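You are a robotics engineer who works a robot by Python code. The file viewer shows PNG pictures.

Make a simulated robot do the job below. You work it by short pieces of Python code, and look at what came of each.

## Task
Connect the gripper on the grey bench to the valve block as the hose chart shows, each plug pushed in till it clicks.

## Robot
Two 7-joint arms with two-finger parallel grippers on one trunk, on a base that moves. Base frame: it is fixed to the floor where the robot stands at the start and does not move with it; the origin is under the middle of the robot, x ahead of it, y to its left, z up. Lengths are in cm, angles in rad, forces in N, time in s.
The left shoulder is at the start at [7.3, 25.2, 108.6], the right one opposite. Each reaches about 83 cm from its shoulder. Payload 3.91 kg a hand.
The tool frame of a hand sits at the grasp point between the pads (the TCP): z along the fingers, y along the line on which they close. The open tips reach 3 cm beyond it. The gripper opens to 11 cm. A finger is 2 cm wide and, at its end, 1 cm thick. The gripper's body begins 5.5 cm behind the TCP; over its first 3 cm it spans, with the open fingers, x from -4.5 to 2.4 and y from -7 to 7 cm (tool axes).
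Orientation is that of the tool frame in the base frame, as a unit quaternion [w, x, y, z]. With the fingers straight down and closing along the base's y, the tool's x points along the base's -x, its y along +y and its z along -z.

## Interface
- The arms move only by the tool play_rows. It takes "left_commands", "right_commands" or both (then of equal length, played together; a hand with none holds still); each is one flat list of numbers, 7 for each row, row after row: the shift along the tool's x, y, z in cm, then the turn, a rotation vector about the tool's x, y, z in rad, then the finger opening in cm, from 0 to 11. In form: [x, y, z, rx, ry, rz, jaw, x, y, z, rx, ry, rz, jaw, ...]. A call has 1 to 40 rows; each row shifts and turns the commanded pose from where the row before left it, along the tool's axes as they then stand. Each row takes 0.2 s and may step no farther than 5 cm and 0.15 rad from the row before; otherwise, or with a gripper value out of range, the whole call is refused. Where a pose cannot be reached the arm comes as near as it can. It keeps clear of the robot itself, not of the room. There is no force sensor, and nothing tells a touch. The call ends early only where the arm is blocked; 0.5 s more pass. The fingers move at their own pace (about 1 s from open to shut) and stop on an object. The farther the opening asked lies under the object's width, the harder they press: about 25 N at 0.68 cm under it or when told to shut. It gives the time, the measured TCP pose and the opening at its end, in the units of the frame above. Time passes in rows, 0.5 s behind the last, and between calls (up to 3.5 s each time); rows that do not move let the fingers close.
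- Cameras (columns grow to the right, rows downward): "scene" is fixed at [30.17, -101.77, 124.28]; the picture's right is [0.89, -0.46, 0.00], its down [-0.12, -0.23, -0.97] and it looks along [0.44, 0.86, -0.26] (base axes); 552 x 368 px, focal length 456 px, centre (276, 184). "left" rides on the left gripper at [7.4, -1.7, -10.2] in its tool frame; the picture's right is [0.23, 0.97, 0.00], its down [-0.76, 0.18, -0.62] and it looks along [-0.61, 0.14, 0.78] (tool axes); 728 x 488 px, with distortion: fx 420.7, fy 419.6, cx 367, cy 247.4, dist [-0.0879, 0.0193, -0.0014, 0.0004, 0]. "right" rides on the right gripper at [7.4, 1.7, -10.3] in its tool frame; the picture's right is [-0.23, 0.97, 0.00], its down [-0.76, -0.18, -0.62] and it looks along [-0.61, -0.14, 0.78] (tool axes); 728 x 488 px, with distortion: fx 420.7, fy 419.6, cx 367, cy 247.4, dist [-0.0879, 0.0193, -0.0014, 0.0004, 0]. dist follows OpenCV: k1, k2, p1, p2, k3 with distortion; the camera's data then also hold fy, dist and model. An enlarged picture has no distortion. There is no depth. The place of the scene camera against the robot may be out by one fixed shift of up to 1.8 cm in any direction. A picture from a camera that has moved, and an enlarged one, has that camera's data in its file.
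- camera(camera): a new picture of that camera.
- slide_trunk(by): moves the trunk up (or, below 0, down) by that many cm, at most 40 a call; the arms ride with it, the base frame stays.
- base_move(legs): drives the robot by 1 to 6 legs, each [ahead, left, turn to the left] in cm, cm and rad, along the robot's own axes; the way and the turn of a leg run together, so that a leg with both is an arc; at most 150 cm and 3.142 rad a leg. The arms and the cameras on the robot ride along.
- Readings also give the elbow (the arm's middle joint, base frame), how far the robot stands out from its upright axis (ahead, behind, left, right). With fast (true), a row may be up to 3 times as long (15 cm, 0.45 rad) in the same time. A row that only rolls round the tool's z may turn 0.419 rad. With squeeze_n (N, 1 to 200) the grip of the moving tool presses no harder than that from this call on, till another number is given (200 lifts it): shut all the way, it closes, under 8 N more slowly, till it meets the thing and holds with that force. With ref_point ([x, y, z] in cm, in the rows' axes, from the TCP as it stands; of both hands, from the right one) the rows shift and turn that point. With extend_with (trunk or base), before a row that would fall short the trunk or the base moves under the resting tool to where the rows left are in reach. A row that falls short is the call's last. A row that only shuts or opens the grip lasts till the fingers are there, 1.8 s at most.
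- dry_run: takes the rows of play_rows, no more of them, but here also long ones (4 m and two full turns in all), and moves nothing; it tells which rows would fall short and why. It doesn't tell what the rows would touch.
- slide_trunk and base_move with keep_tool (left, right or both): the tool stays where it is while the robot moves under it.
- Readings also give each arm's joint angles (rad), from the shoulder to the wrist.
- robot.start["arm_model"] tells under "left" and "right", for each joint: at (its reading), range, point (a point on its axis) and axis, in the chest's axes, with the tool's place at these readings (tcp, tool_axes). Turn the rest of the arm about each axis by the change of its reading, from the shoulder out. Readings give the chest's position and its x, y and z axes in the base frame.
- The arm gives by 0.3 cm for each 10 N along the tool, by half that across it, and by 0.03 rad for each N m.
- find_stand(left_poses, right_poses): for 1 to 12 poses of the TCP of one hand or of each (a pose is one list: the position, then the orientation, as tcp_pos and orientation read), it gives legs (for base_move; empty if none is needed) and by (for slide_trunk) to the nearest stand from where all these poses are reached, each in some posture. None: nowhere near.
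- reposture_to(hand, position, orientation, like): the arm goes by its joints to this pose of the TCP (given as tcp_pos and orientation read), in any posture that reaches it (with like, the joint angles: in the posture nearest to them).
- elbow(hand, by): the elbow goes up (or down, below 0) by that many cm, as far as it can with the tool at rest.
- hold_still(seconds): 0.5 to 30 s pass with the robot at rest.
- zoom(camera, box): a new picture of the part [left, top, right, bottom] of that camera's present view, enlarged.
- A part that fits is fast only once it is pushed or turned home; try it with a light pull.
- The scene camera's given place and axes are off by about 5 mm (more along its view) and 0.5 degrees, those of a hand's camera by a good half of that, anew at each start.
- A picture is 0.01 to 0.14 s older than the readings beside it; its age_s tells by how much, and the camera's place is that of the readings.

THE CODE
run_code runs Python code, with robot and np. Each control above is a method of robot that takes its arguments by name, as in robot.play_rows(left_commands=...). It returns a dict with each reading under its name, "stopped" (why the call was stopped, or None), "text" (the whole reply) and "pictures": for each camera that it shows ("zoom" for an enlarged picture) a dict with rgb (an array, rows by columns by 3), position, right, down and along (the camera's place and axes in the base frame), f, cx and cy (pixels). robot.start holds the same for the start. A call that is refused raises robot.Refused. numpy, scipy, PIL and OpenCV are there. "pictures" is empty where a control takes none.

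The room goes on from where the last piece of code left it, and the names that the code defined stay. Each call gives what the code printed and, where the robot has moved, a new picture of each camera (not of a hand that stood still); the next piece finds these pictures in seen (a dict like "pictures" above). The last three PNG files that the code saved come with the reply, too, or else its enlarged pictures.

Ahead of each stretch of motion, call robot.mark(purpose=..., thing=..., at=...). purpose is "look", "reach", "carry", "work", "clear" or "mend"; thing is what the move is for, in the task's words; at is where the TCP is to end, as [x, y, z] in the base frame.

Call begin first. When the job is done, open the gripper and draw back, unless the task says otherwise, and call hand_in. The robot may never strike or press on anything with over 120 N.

Request:
begin()

```text
The code runs in /workdir/runs/start0.
time_s: 0.0
left_tcp_pos: [43.06, 4.01, 117.29]
left_orientation: [0.001, 0.0, 1.0, 0.0]
left_grip_width: 11.02
left_joint angles: [2.499, 0.251, -1.208, 1.548, -1.161, 2.011, -1.679]
left_elbow: [37.22, 30.42, 122.66]
right_tcp_pos: [41.15, -36.66, 127.24]
right_orientation: [0.001, 0.0, 1.0, -0.001]
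right_grip_width: 10.99
right_joint angles: [0.326, 2.388, 0.709, 1.452, 2.381, -1.939, 0.431]
right_elbow: [14.91, -46.65, 133.14]
trunk travel left (down, up): [-35.0, 16.4]
robot x, y, heading: [-0.34, -0.01, 0.001]
stands out: [48.0, 30.6, 37.9, 54.4]
chest position: [5.48, -0.05, 109.61]
chest axes: [[0.8595, 0.0, -0.5112], [0.0, 1.0, 0.0], [0.5112, 0.0, 0.8595]]
at 0 s; pictures: scene, right, left
```

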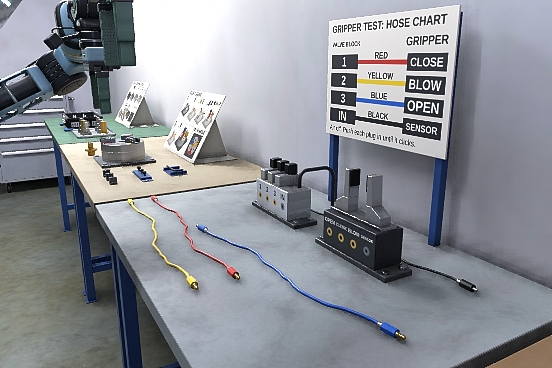

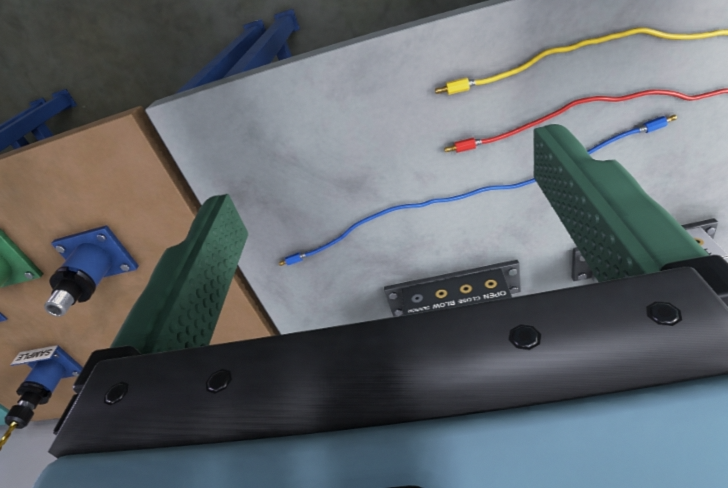

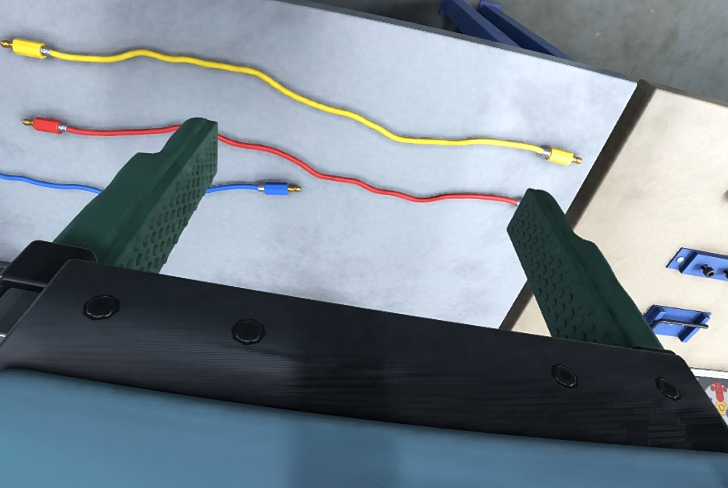

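```python
import numpy as np
from PIL import Image
print(robot.start.keys())
print(robot.start['text'] if 'text' in robot.start else '')
for k,v in robot.start['pictures'].items():
    print(k,{a:b for a,b in v.items() if a!='rgb'})
print(robot.start['arm_model'])
r=robot.zoom(camera='scene',box=[320,0,470,170])
r=robot.zoom(camera='scene',box=[240,145,345,240])
r=robot.zoom(camera='scene',box=[305,160,490,300])
```

```text
dict_keys(['stopped', 'text', 'time_s', 'left_tcp_pos', 'left_orientation', 'left_grip_width', 'left_joint angles', 'left_elbow', 'right_tcp_pos', 'right_orientation', 'right_grip_width', 'right_joint angles', 'right_elbow', 'trunk travel left (down, up)', 'robot x, y, heading', 'stands out', 'chest position', 'chest axes', 'pictures', 'arm_model'])
time_s: 0.0
left_tcp_pos: [43.06, 4.01, 117.29]
left_orientation: [0.001, 0.0, 1.0, 0.0]
left_grip_width: 11.02
left_joint angles: [2.499, 0.251, -1.208, 1.548, -1.161, 2.011, -1.679]
left_elbow: [37.22, 30.42, 122.66]
right_tcp_pos: [41.15, -36.66, 127.24]
right_orientation: [0.001, 0.0, 1.0, -0.001]
right_grip_width: 10.99
right_joint angles: [0.326, 2.388, 0.709, 1.452, 2.381, -1.939, 0.431]
right_elbow: [14.91, -46.65, 133.14]
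trunk travel left (down, up): [-35.0, 16.4]
robot x, y, heading: [-0.34, -0.01, 0.001]
stands out: [48.0, 30.6, 37.9, 54.4]
chest position: [5.48, -0.05, 109.61]
chest axes: [[0.8595, 0.0, -0.5112], [0.0, 1.0, 0.0], [0.5112, 0.0, 0.8595]]
scene {'position': array([  30.17, -101.77,  124.28]), 'right': array([ 0.889, -0.458,  0.   ]), 'down': array([-0.119 , -0.2309, -0.9657]), 'along': array([ 0.4423,  0.8585, -0.2597]), 'f': 456.1, 'cx': 276.0, 'cy': 184.0, 'age_s': 0.113}
right {'position': array([ 33.73, -35.05, 137.49]), 'right': array([0.2274, 0.9738, 0.0012]), 'down': array([ 0.761 , -0.1785,  0.6238]), 'along': array([ 0.6076, -0.141 , -0.7816]), 'f': 420.7, 'cx': 367.0, 'cy': 247.4, 'fy': 419.6, 'dist': array([-0.0879,  0.0193, -0.0014,  0.0004,  0.    ]), 'model': 'radial', 'age_s': 0.109}
left {'position': array([ 35.76,   2.09, 127.52]), 'right': array([-2.294e-01,  9.734e-01, -5.000e-04]), 'down': array([0.7592, 0.1792, 0.6257]), 'along': array([ 0.6092,  0.1432, -0.78  ]), 'f': 420.7, 'cx': 367.0, 'cy': 247.4, 'fy': 419.6, 'dist': array([-0.0879,  0.0193, -0.0014,  0.0004,  0.    ]), 'model': 'radial', 'age_s': 0.11}
{'left': {'at': [2.49949, 0.2515, -1.20707, 1.54881, -1.16099, 2.00992, -1.67866], 'range': [[-1.15192, 2.96706], [-0.40143, 2.56563], [-2.56563, 2.56563], [0.03491, 2.51327], [-2.86234, 2.86234], [-2.00713, 2.00713], [-3.00197, 3.00197]], 'point': [[2.0, 18.2, 0.0], [2.0, 25.2, 0.0], [7.79, 27.69, 7.74], [20.87, 30.77, 27.01], [21.31, 22.73, 33.4], [18.54, 3.94, 42.1], [21.35, 3.94, 37.37]], 'axis': [[0.0, -1.0, 0.0], [-0.8008, 0.0, 0.5989], [-0.5801, -0.2489, -0.7756], [0.8014, -0.3445, -0.4889], [0.1327, 0.8995, -0.4164], [0.8542, 0.1093, 0.5084], [-0.5115, 0.0005, 0.8593]], 'slides': [False, False, False, False, False, False, False], 'tcp':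 [28.26, 3.93, 25.77], 'tool_axes': [[-0.8593, -0.0016, -0.5115], [-0.0011, 1.0, -0.0013], [0.5115, -0.0005, -0.8593]]}, 'right': {'at': [0.3269, 2.38778, 0.70895, 1.45211, 2.37993, -1.93836, 0.43179], 'range': [[-1.15192, 2.96706], [-0.40143, 2.56563], [-2.56563, 2.56563], [0.03491, 2.51327], [-2.86234, 2.86234], [-2.00713, 2.00713], [-3.00197, 3.00197]], 'point': [[2.0, -18.2, 0.0], [2.0, -25.2, 0.0], [-0.34, -32.03, 6.89], [-4.06, -46.55, 24.98], [0.38, -44.92, 34.1], [11.75, -36.77, 49.61], [14.57, -36.77, 44.89]], 'axis': [[0.0, -1.0, 0.0], [-0.9471, 0.0, -0.3211], [-0.2341, -0.6844, 0.6905], [-0.7833, 0.5535, 0.283], [0.5441, 0.3903, 0.7427], [0.3594, -0.9083, 0.2141], [0.5119, 0.0001, -0.859]], 'slides': [False, False, False, False, False, False, False], 'tcp': [21.48, -36.77, 33.29], 'tool_axes': [[-0.859, 0.0002, -0.5119], [0.0001, 1.0, 0.0002], [0.5119, 0.0001, -0.859]]}}
at 0 s; pictures: 002_zoom.png, 003_zoom.png, 004_zoom.png
```

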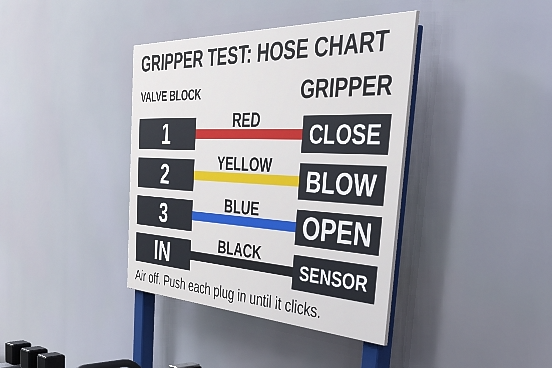

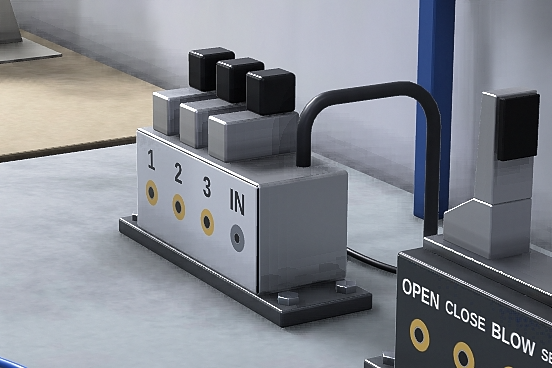

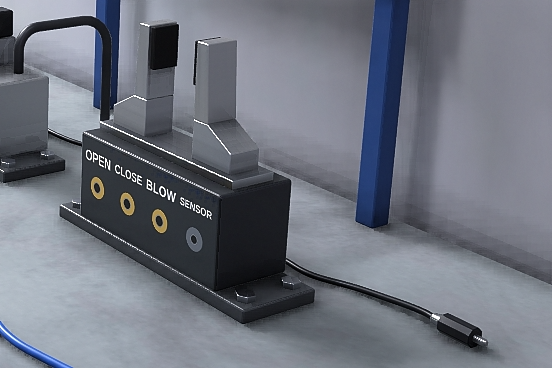

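```python
r=robot.zoom(camera='scene',box=[220,140,380,250])
r=robot.zoom(camera='scene',box=[90,180,290,310])
r=robot.zoom(camera='right',box=[360,190,728,340])
```

```text
at 0 s; pictures: 005_zoom.png, 006_zoom.png, 007_zoom.png
```

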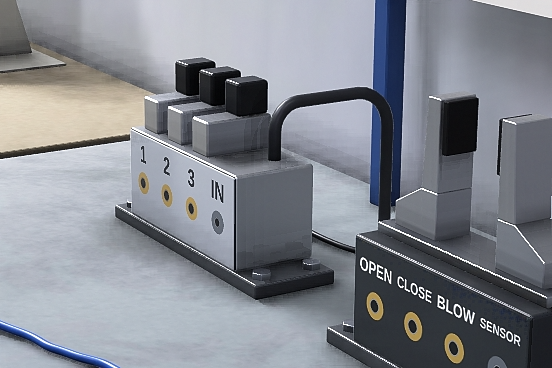

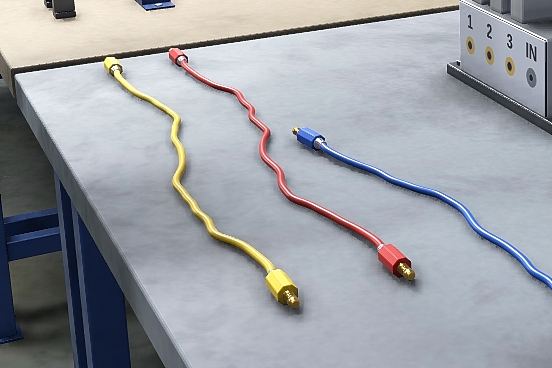

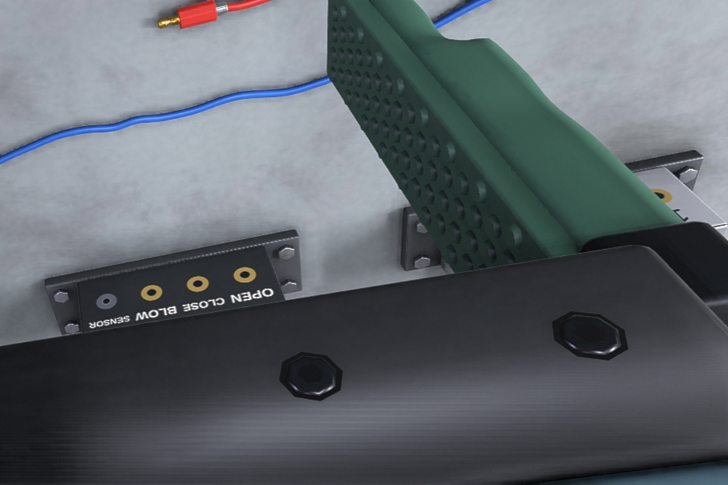

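```python
import cv2
from scipy.spatial.transform import Rotation as Rot
np.set_printoptions(precision=3,suppress=True,linewidth=160)
def ray(p,uv):
    u,v=uv
    if 'dist' in p and p.get('dist') is not None:
        K=np.array([[p['f'],0,p['cx']],[0,p.get('fy',p['f']),p['cy']],[0,0,1.]])
        x,y=cv2.undistortPointsIter(np.array([[[u,v]]],float),K,np.array(p['dist'],float),None,None,(3,50,1e-9))[0,0]
    else:
        x=(u-p['cx'])/p['f'];y=(v-p['cy'])/p.get('fy',p['f'])
    d=x*np.array(p['right'])+y*np.array(p['down'])+np.array(p['along'])
    return np.array(p['position'],float),d/np.linalg.norm(d)
def proj(p,X):
    X=np.atleast_2d(np.array(X,float))-np.array(p['position'])
    c=np.stack([X@p['right'],X@p['down'],X@p['along']],1)
    x=c[:,0]/c[:,2];y=c[:,1]/c[:,2]
    if 'dist' in p and p.get('dist') is not None:
        k1,k2,p1,p2,k3=p['dist'];r2=x*x+y*y;s=1+k1*r2+k2*r2**2+k3*r2**3
        x,y=x*s+2*p1*x*y+p2*(r2+2*x*x),y*s+p1*(r2+2*y*y)+2*p2*x*y
    return np.stack([x*p['f']+p['cx'],y*p.get('fy',p['f'])+p['cy']],1).squeeze()
def tri(*obs):
    A=np.zeros((3,3));b=np.zeros(3);rs=[ray(p,uv) for p,uv in obs]
    for o,d in rs:
        M=np.eye(3)-np.outer(d,d);A+=M;b+=M@o
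    X=np.linalg.solve(A,b)
    return X,[float(np.round(np.linalg.norm(np.cross(X-o,d)),3)) for o,d in rs]
def onz(p,uv,z):
    o,d=ray(p,uv);return o+d*(z-o[2])/d[2]
def onplane(p,uv,P,n):
    o,d=ray(p,uv);return o+d*np.dot(np.array(P)-o,n)/np.dot(d,n)
def zm(cam,box):
    r=robot.zoom(camera=cam,box=[int(round(b)) for b in box]);return r['pictures']['zoom']
S0=robot.start['pictures']
Z={}
Z['l_y1']=zm('left',[0,20,135,150])
Z['r_y1']=zm('right',[415,60,550,170])
Z['s_y1']=zm('scene',[170,250,260,310])
for k,v in Z.items(): print(k,v['rgb'].shape,{a:b for a,b in v.items() if a!='rgb'})
```

```text
l_y1 (485, 728, 3) {'position': array([ 35.76,   2.09, 127.52]), 'right': array([-0.229,  0.973, -0.001]), 'down': array([0.759, 0.179, 0.626]), 'along': array([ 0.609,  0.143, -0.78 ]), 'f': 1397.6, 'cx': 1351.0, 'cy': 819.1, 'age_s': 0.11}
r_y1 (485, 728, 3) {'position': array([ 33.73, -35.05, 137.49]), 'right': array([0.227, 0.974, 0.001]), 'down': array([ 0.761, -0.178,  0.624]), 'along': array([ 0.608, -0.141, -0.782]), 'f': 1762.4, 'cx': -132.6, 'cy': 811.4, 'age_s': 0.109}
s_y1 (368, 552, 3) {'position': array([  30.17, -101.77,  124.28]), 'right': array([ 0.889, -0.458,  0.   ]), 'down': array([-0.119, -0.231, -0.966]), 'along': array([ 0.442,  0.859, -0.26 ]), 'f': 2797.5, 'cx': 650.1, 'cy': -404.8, 'age_s': 0.113}
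at 0 s; pictures: 008_zoom.png, 009_zoom.png, 010_zoom.png
```

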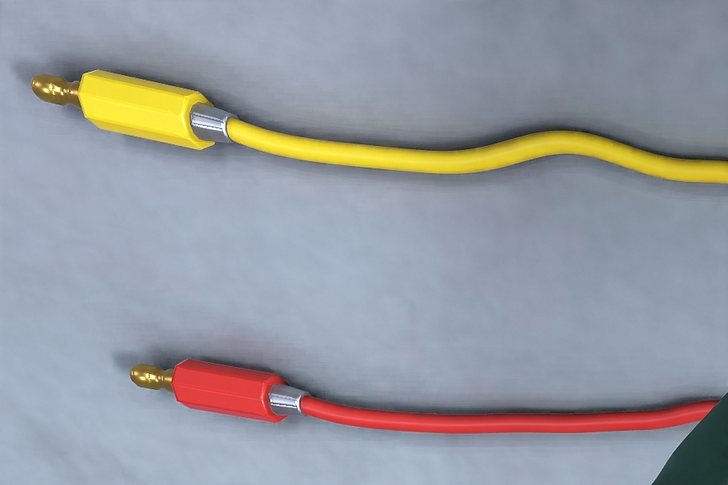

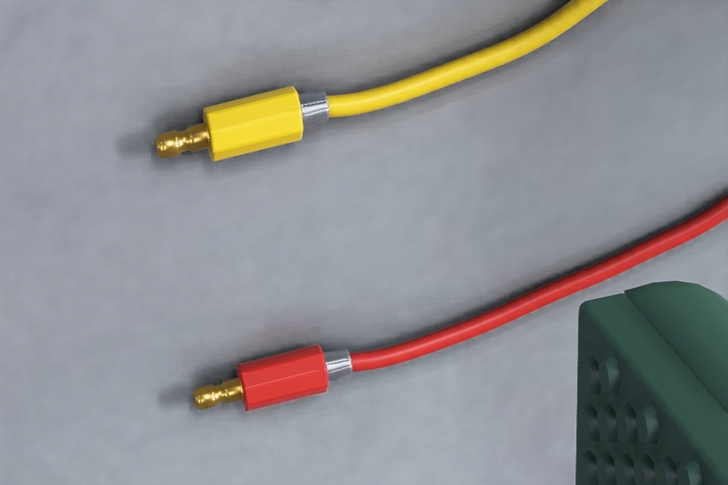

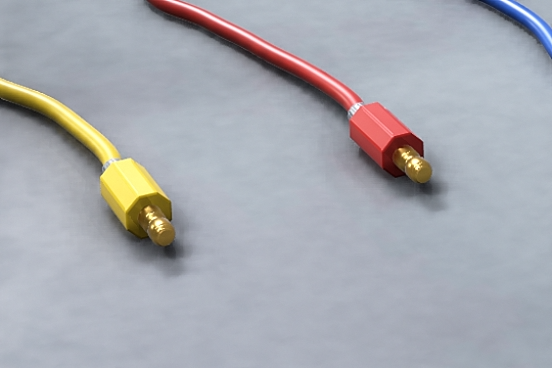

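```python
L,R,S=Z['l_y1'],Z['r_y1'],Z['s_y1']
for name,a,b,c in [('ytip',(34,86),(157,146),(166,237)),('yrear',(231,129),(328,105),(109,159)),('rtip',(132,375),(195,398),(424,174)),('rrear',(303,403),(351,361),(354,106))]:
    print(name,tri((L,a),(R,b)),tri((L,a),(R,b),(S,c)))
Z['r_g']=zm('right',[375,250,525,330])
Z['s_g']=zm('scene',[310,205,402,266])
Z['s_v']=zm('scene',[240,165,332,226])
```

```text
ytip (array([ 51.9  , -30.655,  85.742]), [0.028, 0.028]) (array([ 51.649, -30.611,  85.714]), [0.216, 0.278, 0.492])
yrear (array([ 51.858, -25.766,  85.726]), [0.04, 0.04]) (array([ 51.509, -25.661,  85.948]), [0.223, 0.334, 0.513])
rtip (array([ 60.021, -30.483,  85.74 ]), [0.003, 0.003]) (array([ 59.735, -30.406,  85.769]), [0.231, 0.26, 0.478])
rrear (array([ 59.831, -25.606,  85.743]), [0.051, 0.051]) (array([ 59.451, -25.496,  85.944]), [0.196, 0.34, 0.491])
at 0 s; pictures: 011_zoom.png, 012_zoom.png, 013_zoom.png
```

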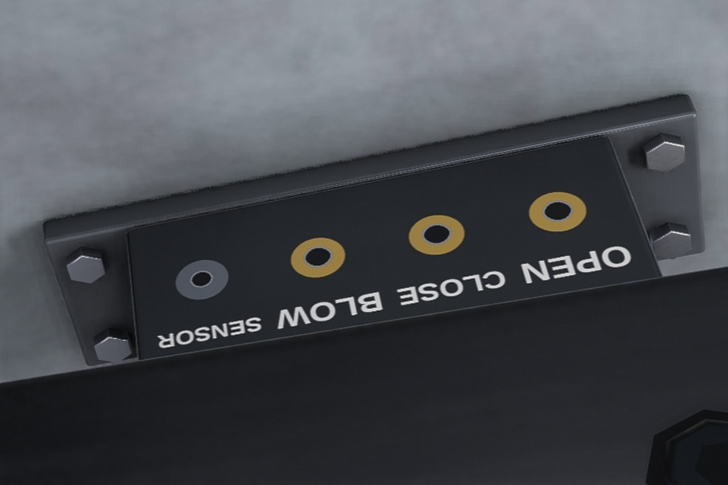

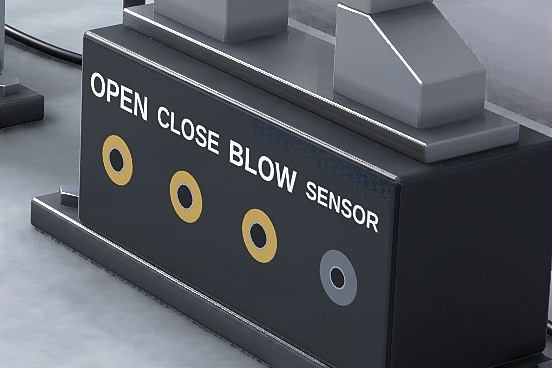

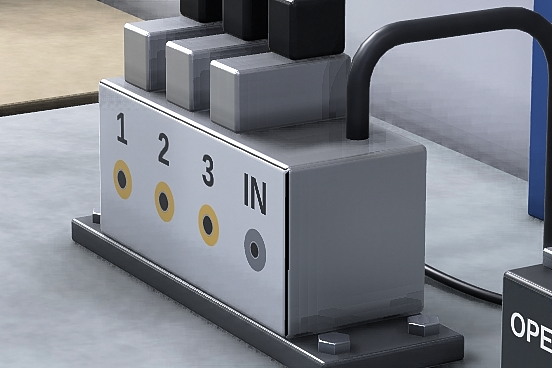

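```python
Z['l_y2']=zm('left',[490,120,610,220])
Z['l_b']=zm('left',[230,150,350,230])
Z['r_b']=zm('right',[600,85,720,165])
```

```text
at 0 s; pictures: 014_zoom.png, 015_zoom.png, 016_zoom.png
```

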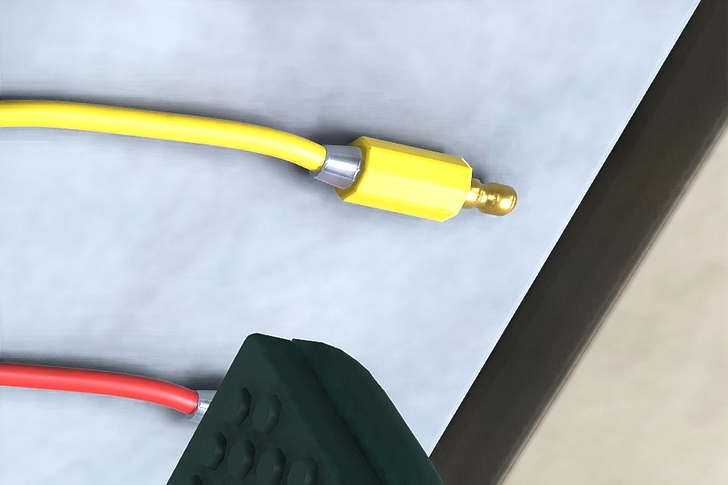

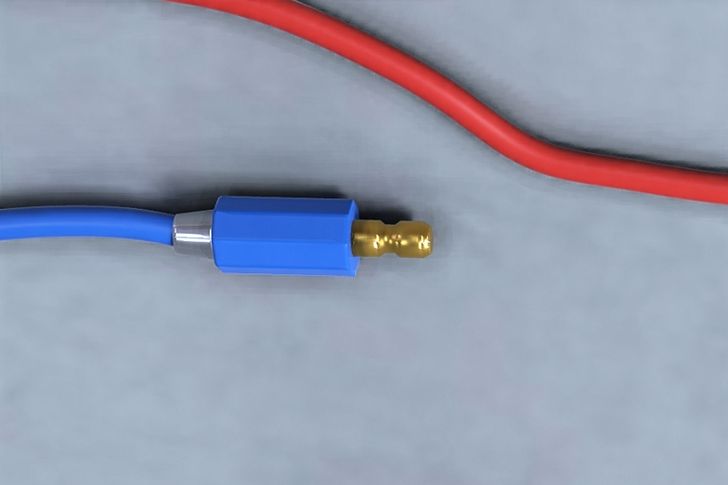

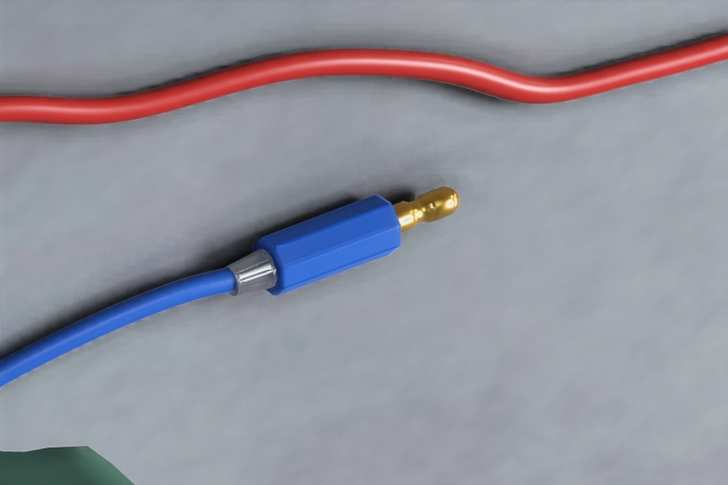

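```python
Z['s_y2']=zm('scene',[118,185,210,246])
Z['s_b2']=zm('scene',[345,295,437,356])
Z['r_b2']=zm('right',[240,220,360,300])
```

```text
at 0 s; pictures: 017_zoom.png, 018_zoom.png, 019_zoom.png
```

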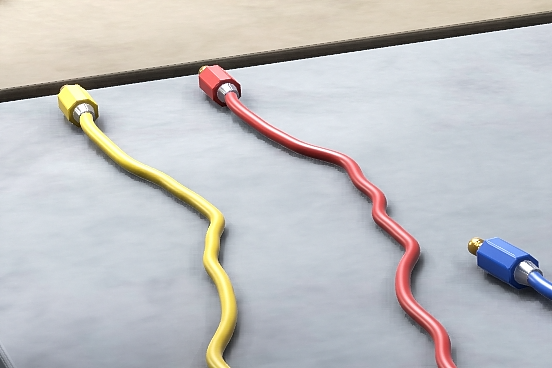

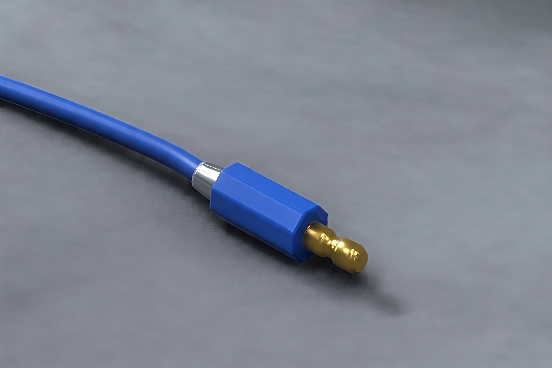

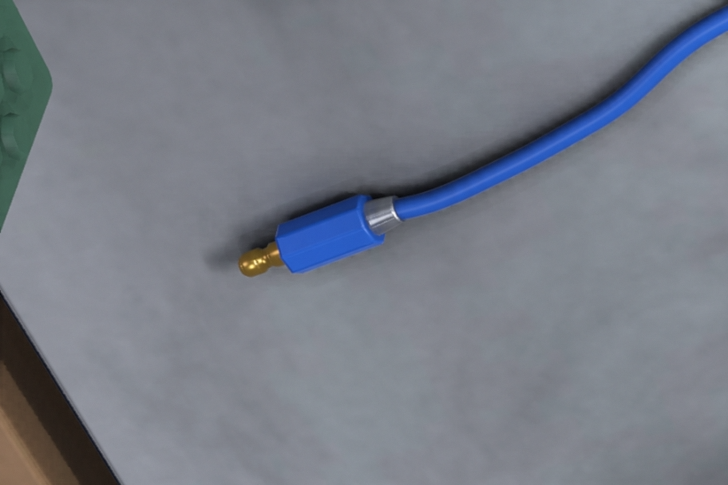

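```python
from scipy.optimize import least_squares
zp=85.74
print('btip',tri((Z['l_b'],(433,240)),(Z['r_b'],(457,197))))
print('brear',tri((Z['l_b'],(174,229)),(Z['r_b'],(231,281))))
pts={}
pts['yR_tip']=np.array([51.9,-30.655,zp]);pts['yR_rear']=np.array([51.858,-25.766,zp])
pts['rR_tip']=np.array([60.021,-30.483,zp]);pts['rR_rear']=np.array([59.831,-25.606,zp])
pts['bL_tip']=tri((Z['l_b'],(433,240)),(Z['r_b'],(457,197)))[0];pts['bL_rear']=tri((Z['l_b'],(174,229)),(Z['r_b'],(231,281)))[0]
pts['yL_tip']=onz(Z['l_y2'],(515,202),zp);pts['yL_rear']=onz(Z['l_y2'],(319,160),zp)
pts['rL_rear']=onz(Z['l_y2'],(194,402),zp)
pts['bR_tip']=onz(Z['r_b2'],(241,266),zp);pts['bR_rear']=onz(Z['r_b2'],(397,209),zp)
for k,v in pts.items():print(k,v)
obs=[('yR_tip','s_y1',(166,237)),('yR_rear','s_y1',(111,163)),('rR_tip','s_y1',(424,174)),('rR_rear','s_y1',(356,108)),('bL_rear','s_y2',(533,276)),('bL_tip','s_y2',(473,244)),('yL_rear','s_y2',(86,117)),('rL_rear','s_y2',(230,96)),('bR_tip','s_b2',(360,261)),('bR_rear','s_b2',(200,173))]
def adj(p,x):
    q=dict(p);Rm=Rot.from_rotvec(x[3:6]).as_matrix()
    q['position']=np.array(p['position'])+x[:3]
    for k in('right','down','along'):q[k]=Rm@np.array(p[k])
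    return q
def res(x):
    r=[]
    for n,z,uv in obs: r+=list((proj(adj(Z[z],x),pts[n])-uv)/3)
    return np.r_[r,x[:3]/1.5,x[3:]/0.009]
s=least_squares(res,np.zeros(6));print(s.x,s.fun);xs=s.x
SC=lambda p:adj(p,xs)
G={}
for n,a,b in [('OPEN',(557,211),(117,160)),('CLOSE',(436.5,234),(185,196)),('BLOW',(317.5,257),(259,235)),('SENSOR',(202,279),(337.5,277))]:
    X,e=tri((Z['r_g'],a),(SC(Z['s_g']),b));G[n]=X;print(n,X,e)
zport=np.mean([v[2] for v in G.values()])
for n,b in [('1',(122,179)),('2',(164,201)),('3',(208,225)),('IN',(254,250))]:
    print(n,onz(SC(Z['s_v']),b,zport))
Z['r_v']=zm('right',[640,200,728,260])
Z['s_k']=zm('scene',[400,245,492,306])
```

```text
btip (array([61.875,  0.384, 85.59 ]), [0.019, 0.019])
brear (array([62.804, -4.492, 85.618]), [0.058, 0.058])
yR_tip [ 51.9   -30.655  85.74 ]
yR_rear [ 51.858 -25.766  85.74 ]
rR_tip [ 60.021 -30.483  85.74 ]
rR_rear [ 59.831 -25.606  85.74 ]
bL_tip [61.875  0.384 85.59 ]
bL_rear [62.804 -4.492 85.618]
yL_tip [50.838 30.269 85.74 ]
yL_rear [50.922 25.282 85.74 ]
rL_rear [57.661 25.428 85.74 ]
bR_tip [ 74.08  -59.124  85.74 ]
bR_rear [ 73.136 -54.371  85.74 ]
[ 0.787 -0.432  0.337 -0.     0.002  0.001] [-0.673 -0.971  0.686  0.872 -0.736 -0.606  0.213  0.865  0.715  0.885  0.451  0.3   -0.332 -0.634 -0.453 -0.446 -0.121 -0.253  0.304  0.019  0.525 -0.288
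  0.224 -0.038  0.199  0.077]
OPEN [ 82.734 -26.323  89.488] [0.01, 0.01]
CLOSE [ 82.883 -30.273  89.494] [0.013, 0.013]
BLOW [ 83.053 -34.252  89.495] [0.015, 0.015]
SENSOR [ 83.213 -38.188  89.483] [0.013, 0.013]
1 [81.527  5.544 89.49 ]
2 [81.705  1.591 89.49 ]
3 [81.819 -2.45  89.49 ]
IN [81.938 -6.426 89.49 ]
at 0 s; pictures: 020_zoom.png, 021_zoom.png
```

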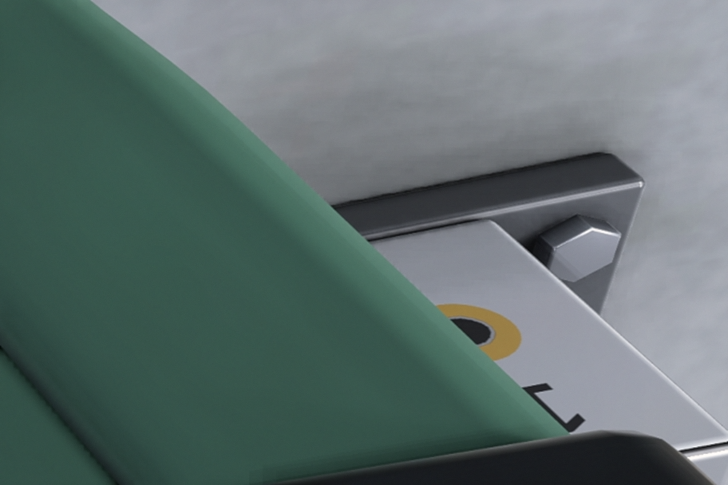

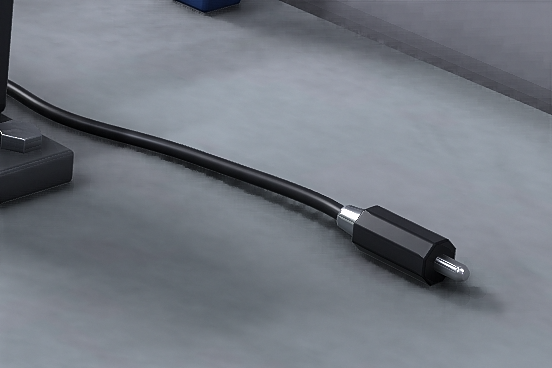

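```python
print('port1',tri((Z['r_v'],(465,332)),(SC(Z['s_v']),(122,179))))
sk=SC(Z['s_k'])
print('k tip',onz(sk,(467,273),zp),'rear',onz(sk,(341,215),zp))
for uv in [(300,196),(200,159),(100,130),(50,114),(10,90)]: print('cable',onz(sk,uv,85.3))
sv=SC(Z['s_v'])
for uv in [(428,270),(460,288),(500,299)]: print('cable',onz(sv,uv,85.3))
s0=SC(S0['scene'])
print('post R',onz(s0,(434,246),85),'post L',onz(s0,(334,203),85))
print('bench corners',onz(s0,(97,205),85),onz(s0,(187,367),85),onz(s0,(551,289),85),onz(s0,(551,331),85),onz(s0,(475,367),85))
# block geometry
n=np.array([np.cos(0.04),np.sin(0.04),0])
sg=SC(Z['s_g'])
for nm,uv in [('G top left',(84,33)),('G top right',(399,180)),('G bot left',(80,222))]: print(nm,onplane(sg,uv,G['OPEN'],n))
V1=onz(sv,(122,179),zport)
for nm,uv in [('V top left',(100,81)),('V top right',(288,169)),('V bot right',(286,334)),('V bot left',(101,232))]: print(nm,onplane(sv,uv,V1,n))
ny=np.array([-n[1],n[0],0]);P=onplane(sv,(288,169),V1,n)
for nm,uv in [('V back top',(426,148)),('V back bot',(424,314))]: print(nm,onplane(sv,uv,P,ny))
for nm,uv in [('plate', (281,368)),('plate',(465,335)),('plate',(73,221))]: print(nm,onz(sv,uv,86.1))
Z['s_a']=zm('scene',[250,140,410,247])
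Z['s_c']=zm('scene',[310,150,450,290])
```

```text
port1 (array([81.449,  5.387, 89.538]), [0.005, 0.005])
k tip [ 95.42  -54.063  85.74 ] rear [ 95.057 -49.777  85.74 ]
cable [ 95.662 -47.683  85.3  ]
cable [ 94.843 -44.333  85.3  ]
cable [ 93.534 -41.239  85.3  ]
cable [ 92.938 -39.548  85.3  ]
cable [ 93.072 -37.474  85.3  ]
cable [93.662 -1.264 85.3  ]
cable [93.595 -4.099 85.3  ]
cable [94.355 -6.192 85.3  ]
post R [104.931 -34.696  85.   ] post L [103.211   1.833  85.   ]
bench corners [42.226 31.414 85.   ] [ 44.369 -49.908  85.   ] [108.708 -58.836  85.   ] [ 95.873 -67.039  85.   ] [ 78.642 -67.617  85.   ]
G top left [ 82.646 -24.137  93.608]
G top right [ 83.311 -40.75   93.671]
G bot left [ 82.649 -24.209  86.38 ]
V top left [81.444  7.61  93.613]
V top right [82.11  -9.014 93.646]
V bot right [82.106 -8.929 86.556]
V bot left [81.44   7.707 86.379]
V back top [88.798 -8.747 93.587]
V back bot [88.859 -8.744 86.279]
plate [ 80.602 -11.269  86.1  ]
plate [ 89.264 -11.35   86.1  ]
plate [81.36 10.68 86.1 ]
at 0 s; pictures: 022_zoom.png, 023_zoom.png
```

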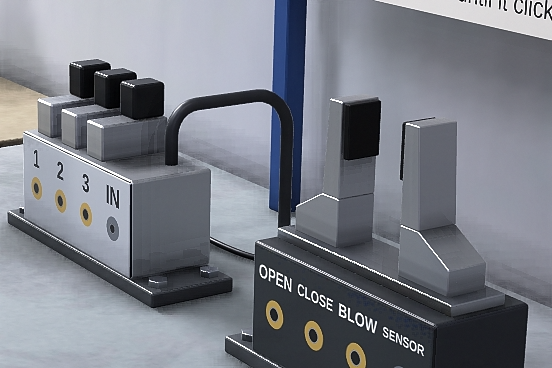

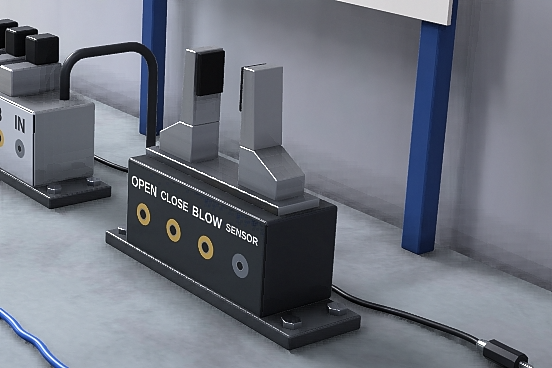

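```python
sa=SC(Z['s_a'])
P0=onz(sa,(172,163),93.6);print('pipe start',P0)
for uv in [(178,112),(230,96),(275,100),(286,130),(285,222)]: print('pipe',onplane(sa,uv,P0,ny))
Pc=np.array([86.3,-32,0])
for uv in [(330,100),(380,98),(408,125),(457,122)]: print('gfinger',onplane(sa,uv,Pc,n))
for uv in [(329,22),(460,5),(447,158),(327,133)]: print('board',onplane(s0,uv,[103,-16,0],n))
def Ryt(yaw,tilt):
    f=np.array([np.cos(yaw),np.sin(yaw),0]);up=np.array([0,0,1.])
    z=f*np.sin(tilt)-up*np.cos(tilt);x=-(f*np.cos(tilt)+up*np.sin(tilt))
    return np.stack([x,np.cross(z,x),z],1)
def q_of(Rm):
    q=Rot.from_matrix(Rm).as_quat();return [float(q[3]),float(q[0]),float(q[1]),float(q[2])]
def R_of(q): return Rot.from_quat([q[1],q[2],q[3],q[0]]).as_matrix()
TH=np.radians(20)
def PZ(p,yaw,t=TH): return [float(a) for a in p]+q_of(Ryt(yaw,t))
Lp=[PZ([62.5,-3.4,88.3],1.76),PZ([50.9,26.5,88.3],1.59),PZ([57.6,26.5,88.3],1.57),PZ([79.3,5.4,92],.04),PZ([79.8,-6.4,92],.04)]
Rp=[PZ([73.4,-55.5,88.3],-1.37),PZ([51.9,-27,88.3],-1.56),PZ([59.9,-26.8,88.3],-1.53),PZ([80.5,-26.3,92],.04),PZ([81,-38.2,92],.04)]
print(robot.find_stand(left_poses=Lp,right_poses=Rp)['text'])
print(robot.find_stand(right_poses=[PZ([95.1,-50.7,88.3],-1.49)])['text'])
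print(robot.find_stand(left_poses=Lp,right_poses=Rp+[PZ([95.1,-50.7,88.3],-1.49)])['text'])
```

```text
pipe start [87.267 -5.797 93.6  ]
pipe [87.732 -5.779 97.414]
pipe [92.312 -5.595 98.086]
pipe [96.457 -5.429 97.294]
pipe [97.581 -5.384 94.8  ]
pipe [97.77  -5.377 87.371]
gfinger [ 86.086 -26.644 102.849]
gfinger [ 86.269 -31.233 103.905]
gfinger [ 86.37  -33.757 102.848]
gfinger [ 86.528 -37.695 103.878]
board [102.144   5.382 134.548]
board [103.817 -36.422 134.722]
board [103.836 -36.886 105.38 ]
board [102.164   4.891 104.957]
legs: [[22.5, -22.5, 0.0]]
by: 0.0
legs: [[30.0, -15.0, 0.0], [0.0, 0.0, 0.262]]
by: 0.0
legs: [[30.0, -22.5, 0.0], [0.0, 0.0, 0.262]]
by: 0.0
at 0 s; pictures: scene
```

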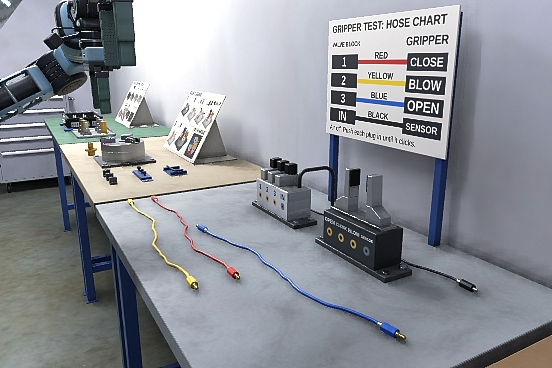

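```python
AM=robot.start['arm_model']
def fk_chest(h,q):
    m=AM[h];Rm=np.eye(3);t=np.zeros(3);pts=[];axs=[]
    for i in range(7):
        a=np.array(m['axis'][i]);a=a/np.linalg.norm(a);p=np.array(m['point'][i])
        pts.append(Rm@p+t);axs.append(Rm@a)
        Ri=Rot.from_rotvec(a*(q[i]-m['at'][i])).as_matrix()
        t=Rm@(p-Ri@p)+t;Rm=Rm@Ri
    return Rm@np.array(m['tcp'])+t,Rm@np.array(m['tool_axes']).T,np.array(pts),np.array(axs)
st=robot.start
Cp=np.array(st['chest position']);Cr=np.array(st['chest axes']).T
for h in('left','right'):
    p,Rm,ps,_=fk_chest(h,st[h+'_joint angles']);print(h,Cr@p+Cp,(Cr@Rm).round(2).tolist());print(ps@Cr.T+Cp)
def ik(h,p,Rt,q0,Cp,Cr,w=0.02,qref=None):
    pc=Cr.T@(np.array(p)-Cp);Rc=Cr.T@Rt;rg=np.array(AM[h]['range']);qref=q0 if qref is None else qref
    def f(q):
        a,b,_,_=fk_chest(h,q)
        return np.r_[a-pc,20*Rot.from_matrix(b@Rc.T).as_rotvec(),w*(q-qref)]
    s=least_squares(f,np.clip(q0,rg[:,0]+1e-3,rg[:,1]-1e-3),bounds=(rg[:,0],rg[:,1]))
    _,_,ps,_=fk_chest(h,s.x)
    return s.x,np.linalg.norm(s.fun[:6]),ps@Cr.T+Cp
for bx,by in[(15,-15),(20,-16),(24,-18)]:
    print('base',bx,by)
    for h,PP in(('left',Lp),('right',Rp+[PZ([95.1,-50.7,88.3],-1.49)])):
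        for P in PP:
            q,e,ps=ik(h,P[:3],R_of(P[3:]),np.array(st[h+'_joint angles']),Cp+[bx,by,0],Cr)
            print(h,P[:3],'err %.2f'%e,q.round(2),'elbow',ps[3].round(0))
zm('scene',[0,170,200,368]);zm('right',[0,0,364,200]);zm('scene',[0,0,200,150]);
```

```text
left [ 42.961   3.889 117.273] [[-1.0, -0.0, -0.0], [-0.0, 1.0, 0.0], [0.0, 0.0, -1.0]]
[[  7.199  18.15  108.588]
 [  7.199  25.15  108.588]
 [ 16.135  27.635 112.276]
 [ 37.236  30.703 122.14 ]
 [ 40.89   22.661 127.399]
 [ 42.976   3.866 136.278]
 [ 42.967   3.876 130.776]]
right [ 40.959 -36.803 127.218] [[-1.0, -0.0, -0.0], [-0.0, 1.0, 0.0], [0.0, 0.0, -1.0]]
[[  7.199 -18.25  108.588]
 [  7.199 -25.25  108.588]
 [  8.717 -32.078 115.706]
 [ 14.783 -46.594 133.154]
 [ 23.266 -44.963 138.715]
 [ 40.973 -36.812 146.219]
 [ 40.974 -36.809 140.72 ]]
base 15 -15
left [62.5, -3.4, 88.3] err 0.00 [ 2.11  0.37 -1.65  1.73 -1.59  1.85 -0.03] elbow [ 54.  20. 108.]
left [50.9, 26.5, 88.3] err 0.00 [ 2.05  1.42 -1.6   2.34 -1.84  1.8  -0.65] elbow [ 30.  43. 108.]
left [57.6, 26.5, 88.3] err 0.00 [ 2.04  1.27 -1.58  2.11 -1.86  1.78 -0.74] elbow [ 35.  41. 108.]
left [79.3, 5.4, 92.0] err 0.00 [ 2.12  0.62 -1.56  1.5  -1.84  1.39 -2.19] elbow [ 51.  27. 109.]
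left [79.8, -6.4, 92.0] err 0.00 [ 2.15  0.33 -1.6   1.35 -1.83  1.4  -2.05] elbow [ 55.  18. 110.]
right [73.4, -55.5, 88.3] err 0.00 [-0.43  2.57  0.44  1.51  1.86 -1.06  1.99] elbow [ 47. -57. 123.]
right [51.9, -27.0, 88.3] err 4.94 [-1.15  2.57  1.63  2.16  1.52 -1.85  3.  ] elbow [ 52. -56. 105.]
right [59.9, -26.8, 88.3] err 4.09 [-1.08  2.57  1.57  2.03  1.45 -1.77  2.97] elbow [ 52. -56. 107.]
right [80.5, -26.3, 92.0] err 4.39 [-1.02  2.57  1.57  1.59  1.27 -1.24  1.  ] elbow [ 52. -56. 109.]
right [81.0, -38.2, 92.0] err 0.00 [-0.69  2.57  1.05  1.43  1.66 -1.04  0.79] elbow [ 50. -56. 117.]
right [95.1, -50.7, 88.3] err 9.90 [-1.08  2.57  1.57  0.93  1.19 -1.29  1.85] elbow [ 52. -56. 107.]
base 20 -16
left [62.5, -3.4, 88.3] err 0.00 [ 2.12  0.44 -1.65  1.94 -1.55  1.84  0.12] elbow [ 59.  21. 109.]
left [50.9, 26.5, 88.3] err 0.00 [ 2.07  1.58 -1.64  2.49 -1.86  1.79 -0.65] elbow [ 30.  42. 108.]
left [57.6, 26.5, 88.3] err 0.00 [ 2.05  1.41 -1.6   2.28 -1.86  1.78 -0.72] elbow [ 36.  42. 108.]
left [79.3, 5.4, 92.0] err 0.00 [ 2.11  0.74 -1.53  1.74 -1.87  1.43 -2.08] elbow [ 54.  29. 109.]
left [79.8, -6.4, 92.0] err 0.00 [ 2.14  0.44 -1.58  1.61 -1.87  1.46 -1.91] elbow [ 59.  20. 110.]
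right [73.4, -55.5, 88.3] err 0.00 [-0.35  2.46  0.45  1.75  1.72 -1.09  2.16] elbow [ 50. -61. 123.]
right [51.9, -27.0, 88.3] err 7.25 [-0.79  2.57  1.28  2.26  1.77 -1.49  3.  ] elbow [ 56. -57. 115.]
right [59.9, -26.8, 88.3] err 4.65 [-1.11  2.57  1.6   2.13  1.49 -1.79  3.  ] elbow [ 57. -57. 106.]
right [80.5, -26.3, 92.0] err 2.94 [-1.02  2.57  1.57  1.72  1.26 -1.33  1.13] elbow [ 57. -57. 109.]
right [81.0, -38.2, 92.0] err 0.00 [-0.5   2.57  0.82  1.67  1.7  -0.91  0.95] elbow [ 53. -58. 122.]
right [95.1, -50.7, 88.3] err 6.58 [-1.07  2.57  1.57  0.99  1.2  -1.43  1.9 ] elbow [ 57. -57. 107.]
base 24 -18
left [62.5, -3.4, 88.3] err 0.00 [ 2.12  0.51 -1.66  2.11 -1.53  1.84  0.23] elbow [ 62.  21. 109.]
left [50.9, 26.5, 88.3] err 1.36 [ 1.91  1.73 -1.5   2.51 -1.84  1.74 -0.77] elbow [ 29.  40. 109.]
left [57.6, 26.5, 88.3] err 0.00 [ 2.07  1.56 -1.63  2.38 -1.88  1.76 -0.77] elbow [ 35.  40. 108.]
left [79.3, 5.4, 92.0] err 0.00 [ 2.09  0.86 -1.51  1.92 -1.88  1.46 -2.03] elbow [ 55.  30. 108.]
left [79.8, -6.4, 92.0] err 0.00 [ 2.12  0.54 -1.55  1.81 -1.89  1.5  -1.83] elbow [ 61.  22. 109.]
right [73.4, -55.5, 88.3] err 0.00 [-0.32  2.38  0.51  1.93  1.61 -1.17  2.31] elbow [ 52. -65. 123.]
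right [51.9, -27.0, 88.3] err 9.57 [-0.7   2.57  1.22  2.34  1.85 -1.35  3.  ] elbow [ 59. -59. 117.]
right [59.9, -26.8, 88.3] err 6.77 [-1.1   2.57  1.58  2.19  1.55 -1.73  3.  ] elbow [ 61. -59. 107.]
right [80.5, -26.3, 92.0] err 2.96 [-1.01  2.57  1.57  1.85  1.25 -1.36  1.25] elbow [ 61. -59. 109.]
right [81.0, -38.2, 92.0] err 0.00 [-0.44  2.57  0.8   1.84  1.63 -0.9   1.12] elbow [ 56. -60. 123.]
right [95.1, -50.7, 88.3] err 4.38 [-1.07  2.57  1.57  1.08  1.22 -1.53  1.98] elbow [ 61. -59. 107.]
at 0 s; pictures: 028_zoom.png, 029_zoom.png, 030_zoom.png
```

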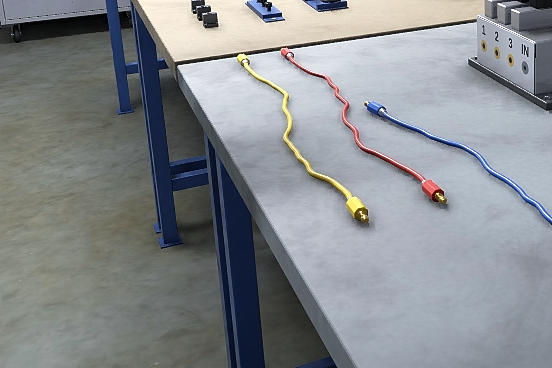

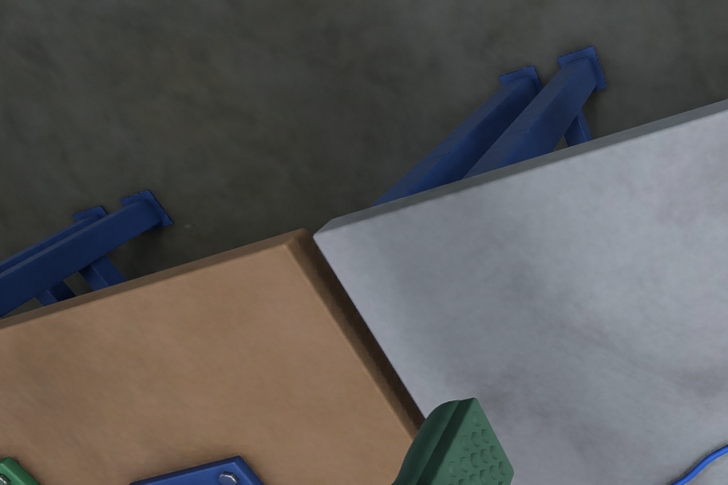

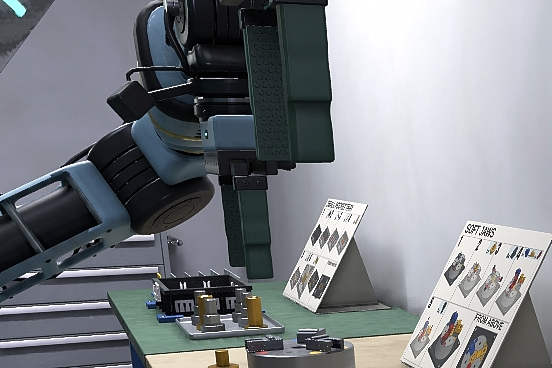

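```python
print('right leg foot',onz(S0['right'],(285,20),0),onz(S0['right'],(255,26),0))
print('left leg foot',onz(S0['left'],(455,10),0),onz(S0['left'],(492,8),0))
print('edge',onz(S0['right'],(146,107),85),onz(S0['right'],(500,4),85),onz(S0['left'],(637,83),85))
def margin(h,q):
    rg=np.array(AM[h]['range']);return np.min(np.minimum(q-rg[:,0],rg[:,1]-q))
rng=np.random.default_rng(0)
rg=np.array(AM['right']['range'])
sols=[]
P=Rp[0]
for i in range(40):
    q0=rng.uniform(rg[:,0],rg[:,1])
    q,e,ps=ik('right',P[:3],R_of(P[3:]),q0,Cp+[18,-14,0],Cr,w=0.001)
    if e<0.05: sols.append((q,ps[3]))
for q,e in sorted(sols,key=lambda s:(s[0][1]>1.57,s[0][5]>0,s[1][2])): print(q.round(2),e.round(0))
```

```text
right leg foot [ 50.602 -63.898   0.   ] [ 49.966 -73.233   0.   ]
left leg foot [48.883 29.774  0.   ] [45.883 39.44   0.   ]
edge [ 45.375 -67.056  85.   ] [ 43.955 -22.107  85.   ] [41.673 31.787 85.   ]
[ 1.52  0.85 -0.78  1.64  0.84 -2.01  1.81] [ 46. -63.  97.]
[ 1.65  0.92 -0.99  1.64  0.97 -1.91  1.89] [ 46. -64. 100.]
[ 1.88  0.98 -1.32  1.64  1.13 -1.78  1.97] [ 46. -65. 105.]
[ 2.64  0.82 -2.44  1.64  1.59 -1.26  2.08] [ 47. -62. 119.]
[ 2.56 -0.4   2.3   1.64 -2.21 -0.73  0.53] [ 54. -28. 121.]
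[ 1.36 -0.15  0.46  1.64  2.3   2.01 -2.55] [ 51. -36.  88.]
[ 1.36 -0.17  0.48  1.64  2.28  1.99 -2.57] [ 51. -35.  88.]
[ 1.55 -0.4   0.84  1.64  1.95  1.72 -2.74] [ 53. -28.  94.]
[ 1.55 -0.4   0.84  1.64  1.95  1.72 -2.74] [ 53. -28.  94.]
[ 1.52  0.85 -0.78  1.64 -2.3   2.01 -1.33] [ 46. -63.  97.]
[ 1.52  0.85 -0.78  1.64 -2.3   2.01 -1.33] [ 46. -63.  97.]
[ 1.58  0.89 -0.89  1.64 -2.23  1.96 -1.29] [ 46. -64.  99.]
[ 2.06  0.99 -1.58  1.64 -1.91  1.68 -1.13] [ 46. -65. 108.]
[ 2.17  0.99 -1.73  1.64 -1.86  1.62 -1.11] [ 46. -65. 109.]
[-1.15  2.15  1.66  1.64  1.19 -1.72  2.  ] [ 46. -65. 106.]
[-0.99  2.15  1.43  1.64  1.28 -1.63  2.03] [ 46. -65. 109.]
[-0.53  2.3   0.75  1.64  1.56 -1.29  2.08] [ 47. -63. 118.]
[-0.45  2.38  0.59  1.64  1.65 -1.19  2.08] [ 48. -61. 120.]
[-0.43  2.39  0.57  1.64  1.67 -1.17  2.08] [ 48. -61. 121.]
[-0.33  2.57  0.31  1.64  1.87 -0.97  2.03] [ 49. -57. 125.]
[-0.33  2.57  0.31  1.64  1.87 -0.97  2.03] [ 49. -57. 125.]
[-0.33  2.57  0.31  1.64  1.87 -0.97  2.03] [ 49. -57. 125.]
[-0.63  2.24  0.91  1.64 -1.66  1.39 -1.06] [ 47. -64. 116.]
[-0.48  2.34  0.66  1.64 -1.53  1.24 -1.06] [ 47. -62. 119.]
[-0.33  2.57  0.31  1.64 -1.27  0.97 -1.11] [ 49. -57. 125.]
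at 0 s; pictures: none, as the robot has not moved
```

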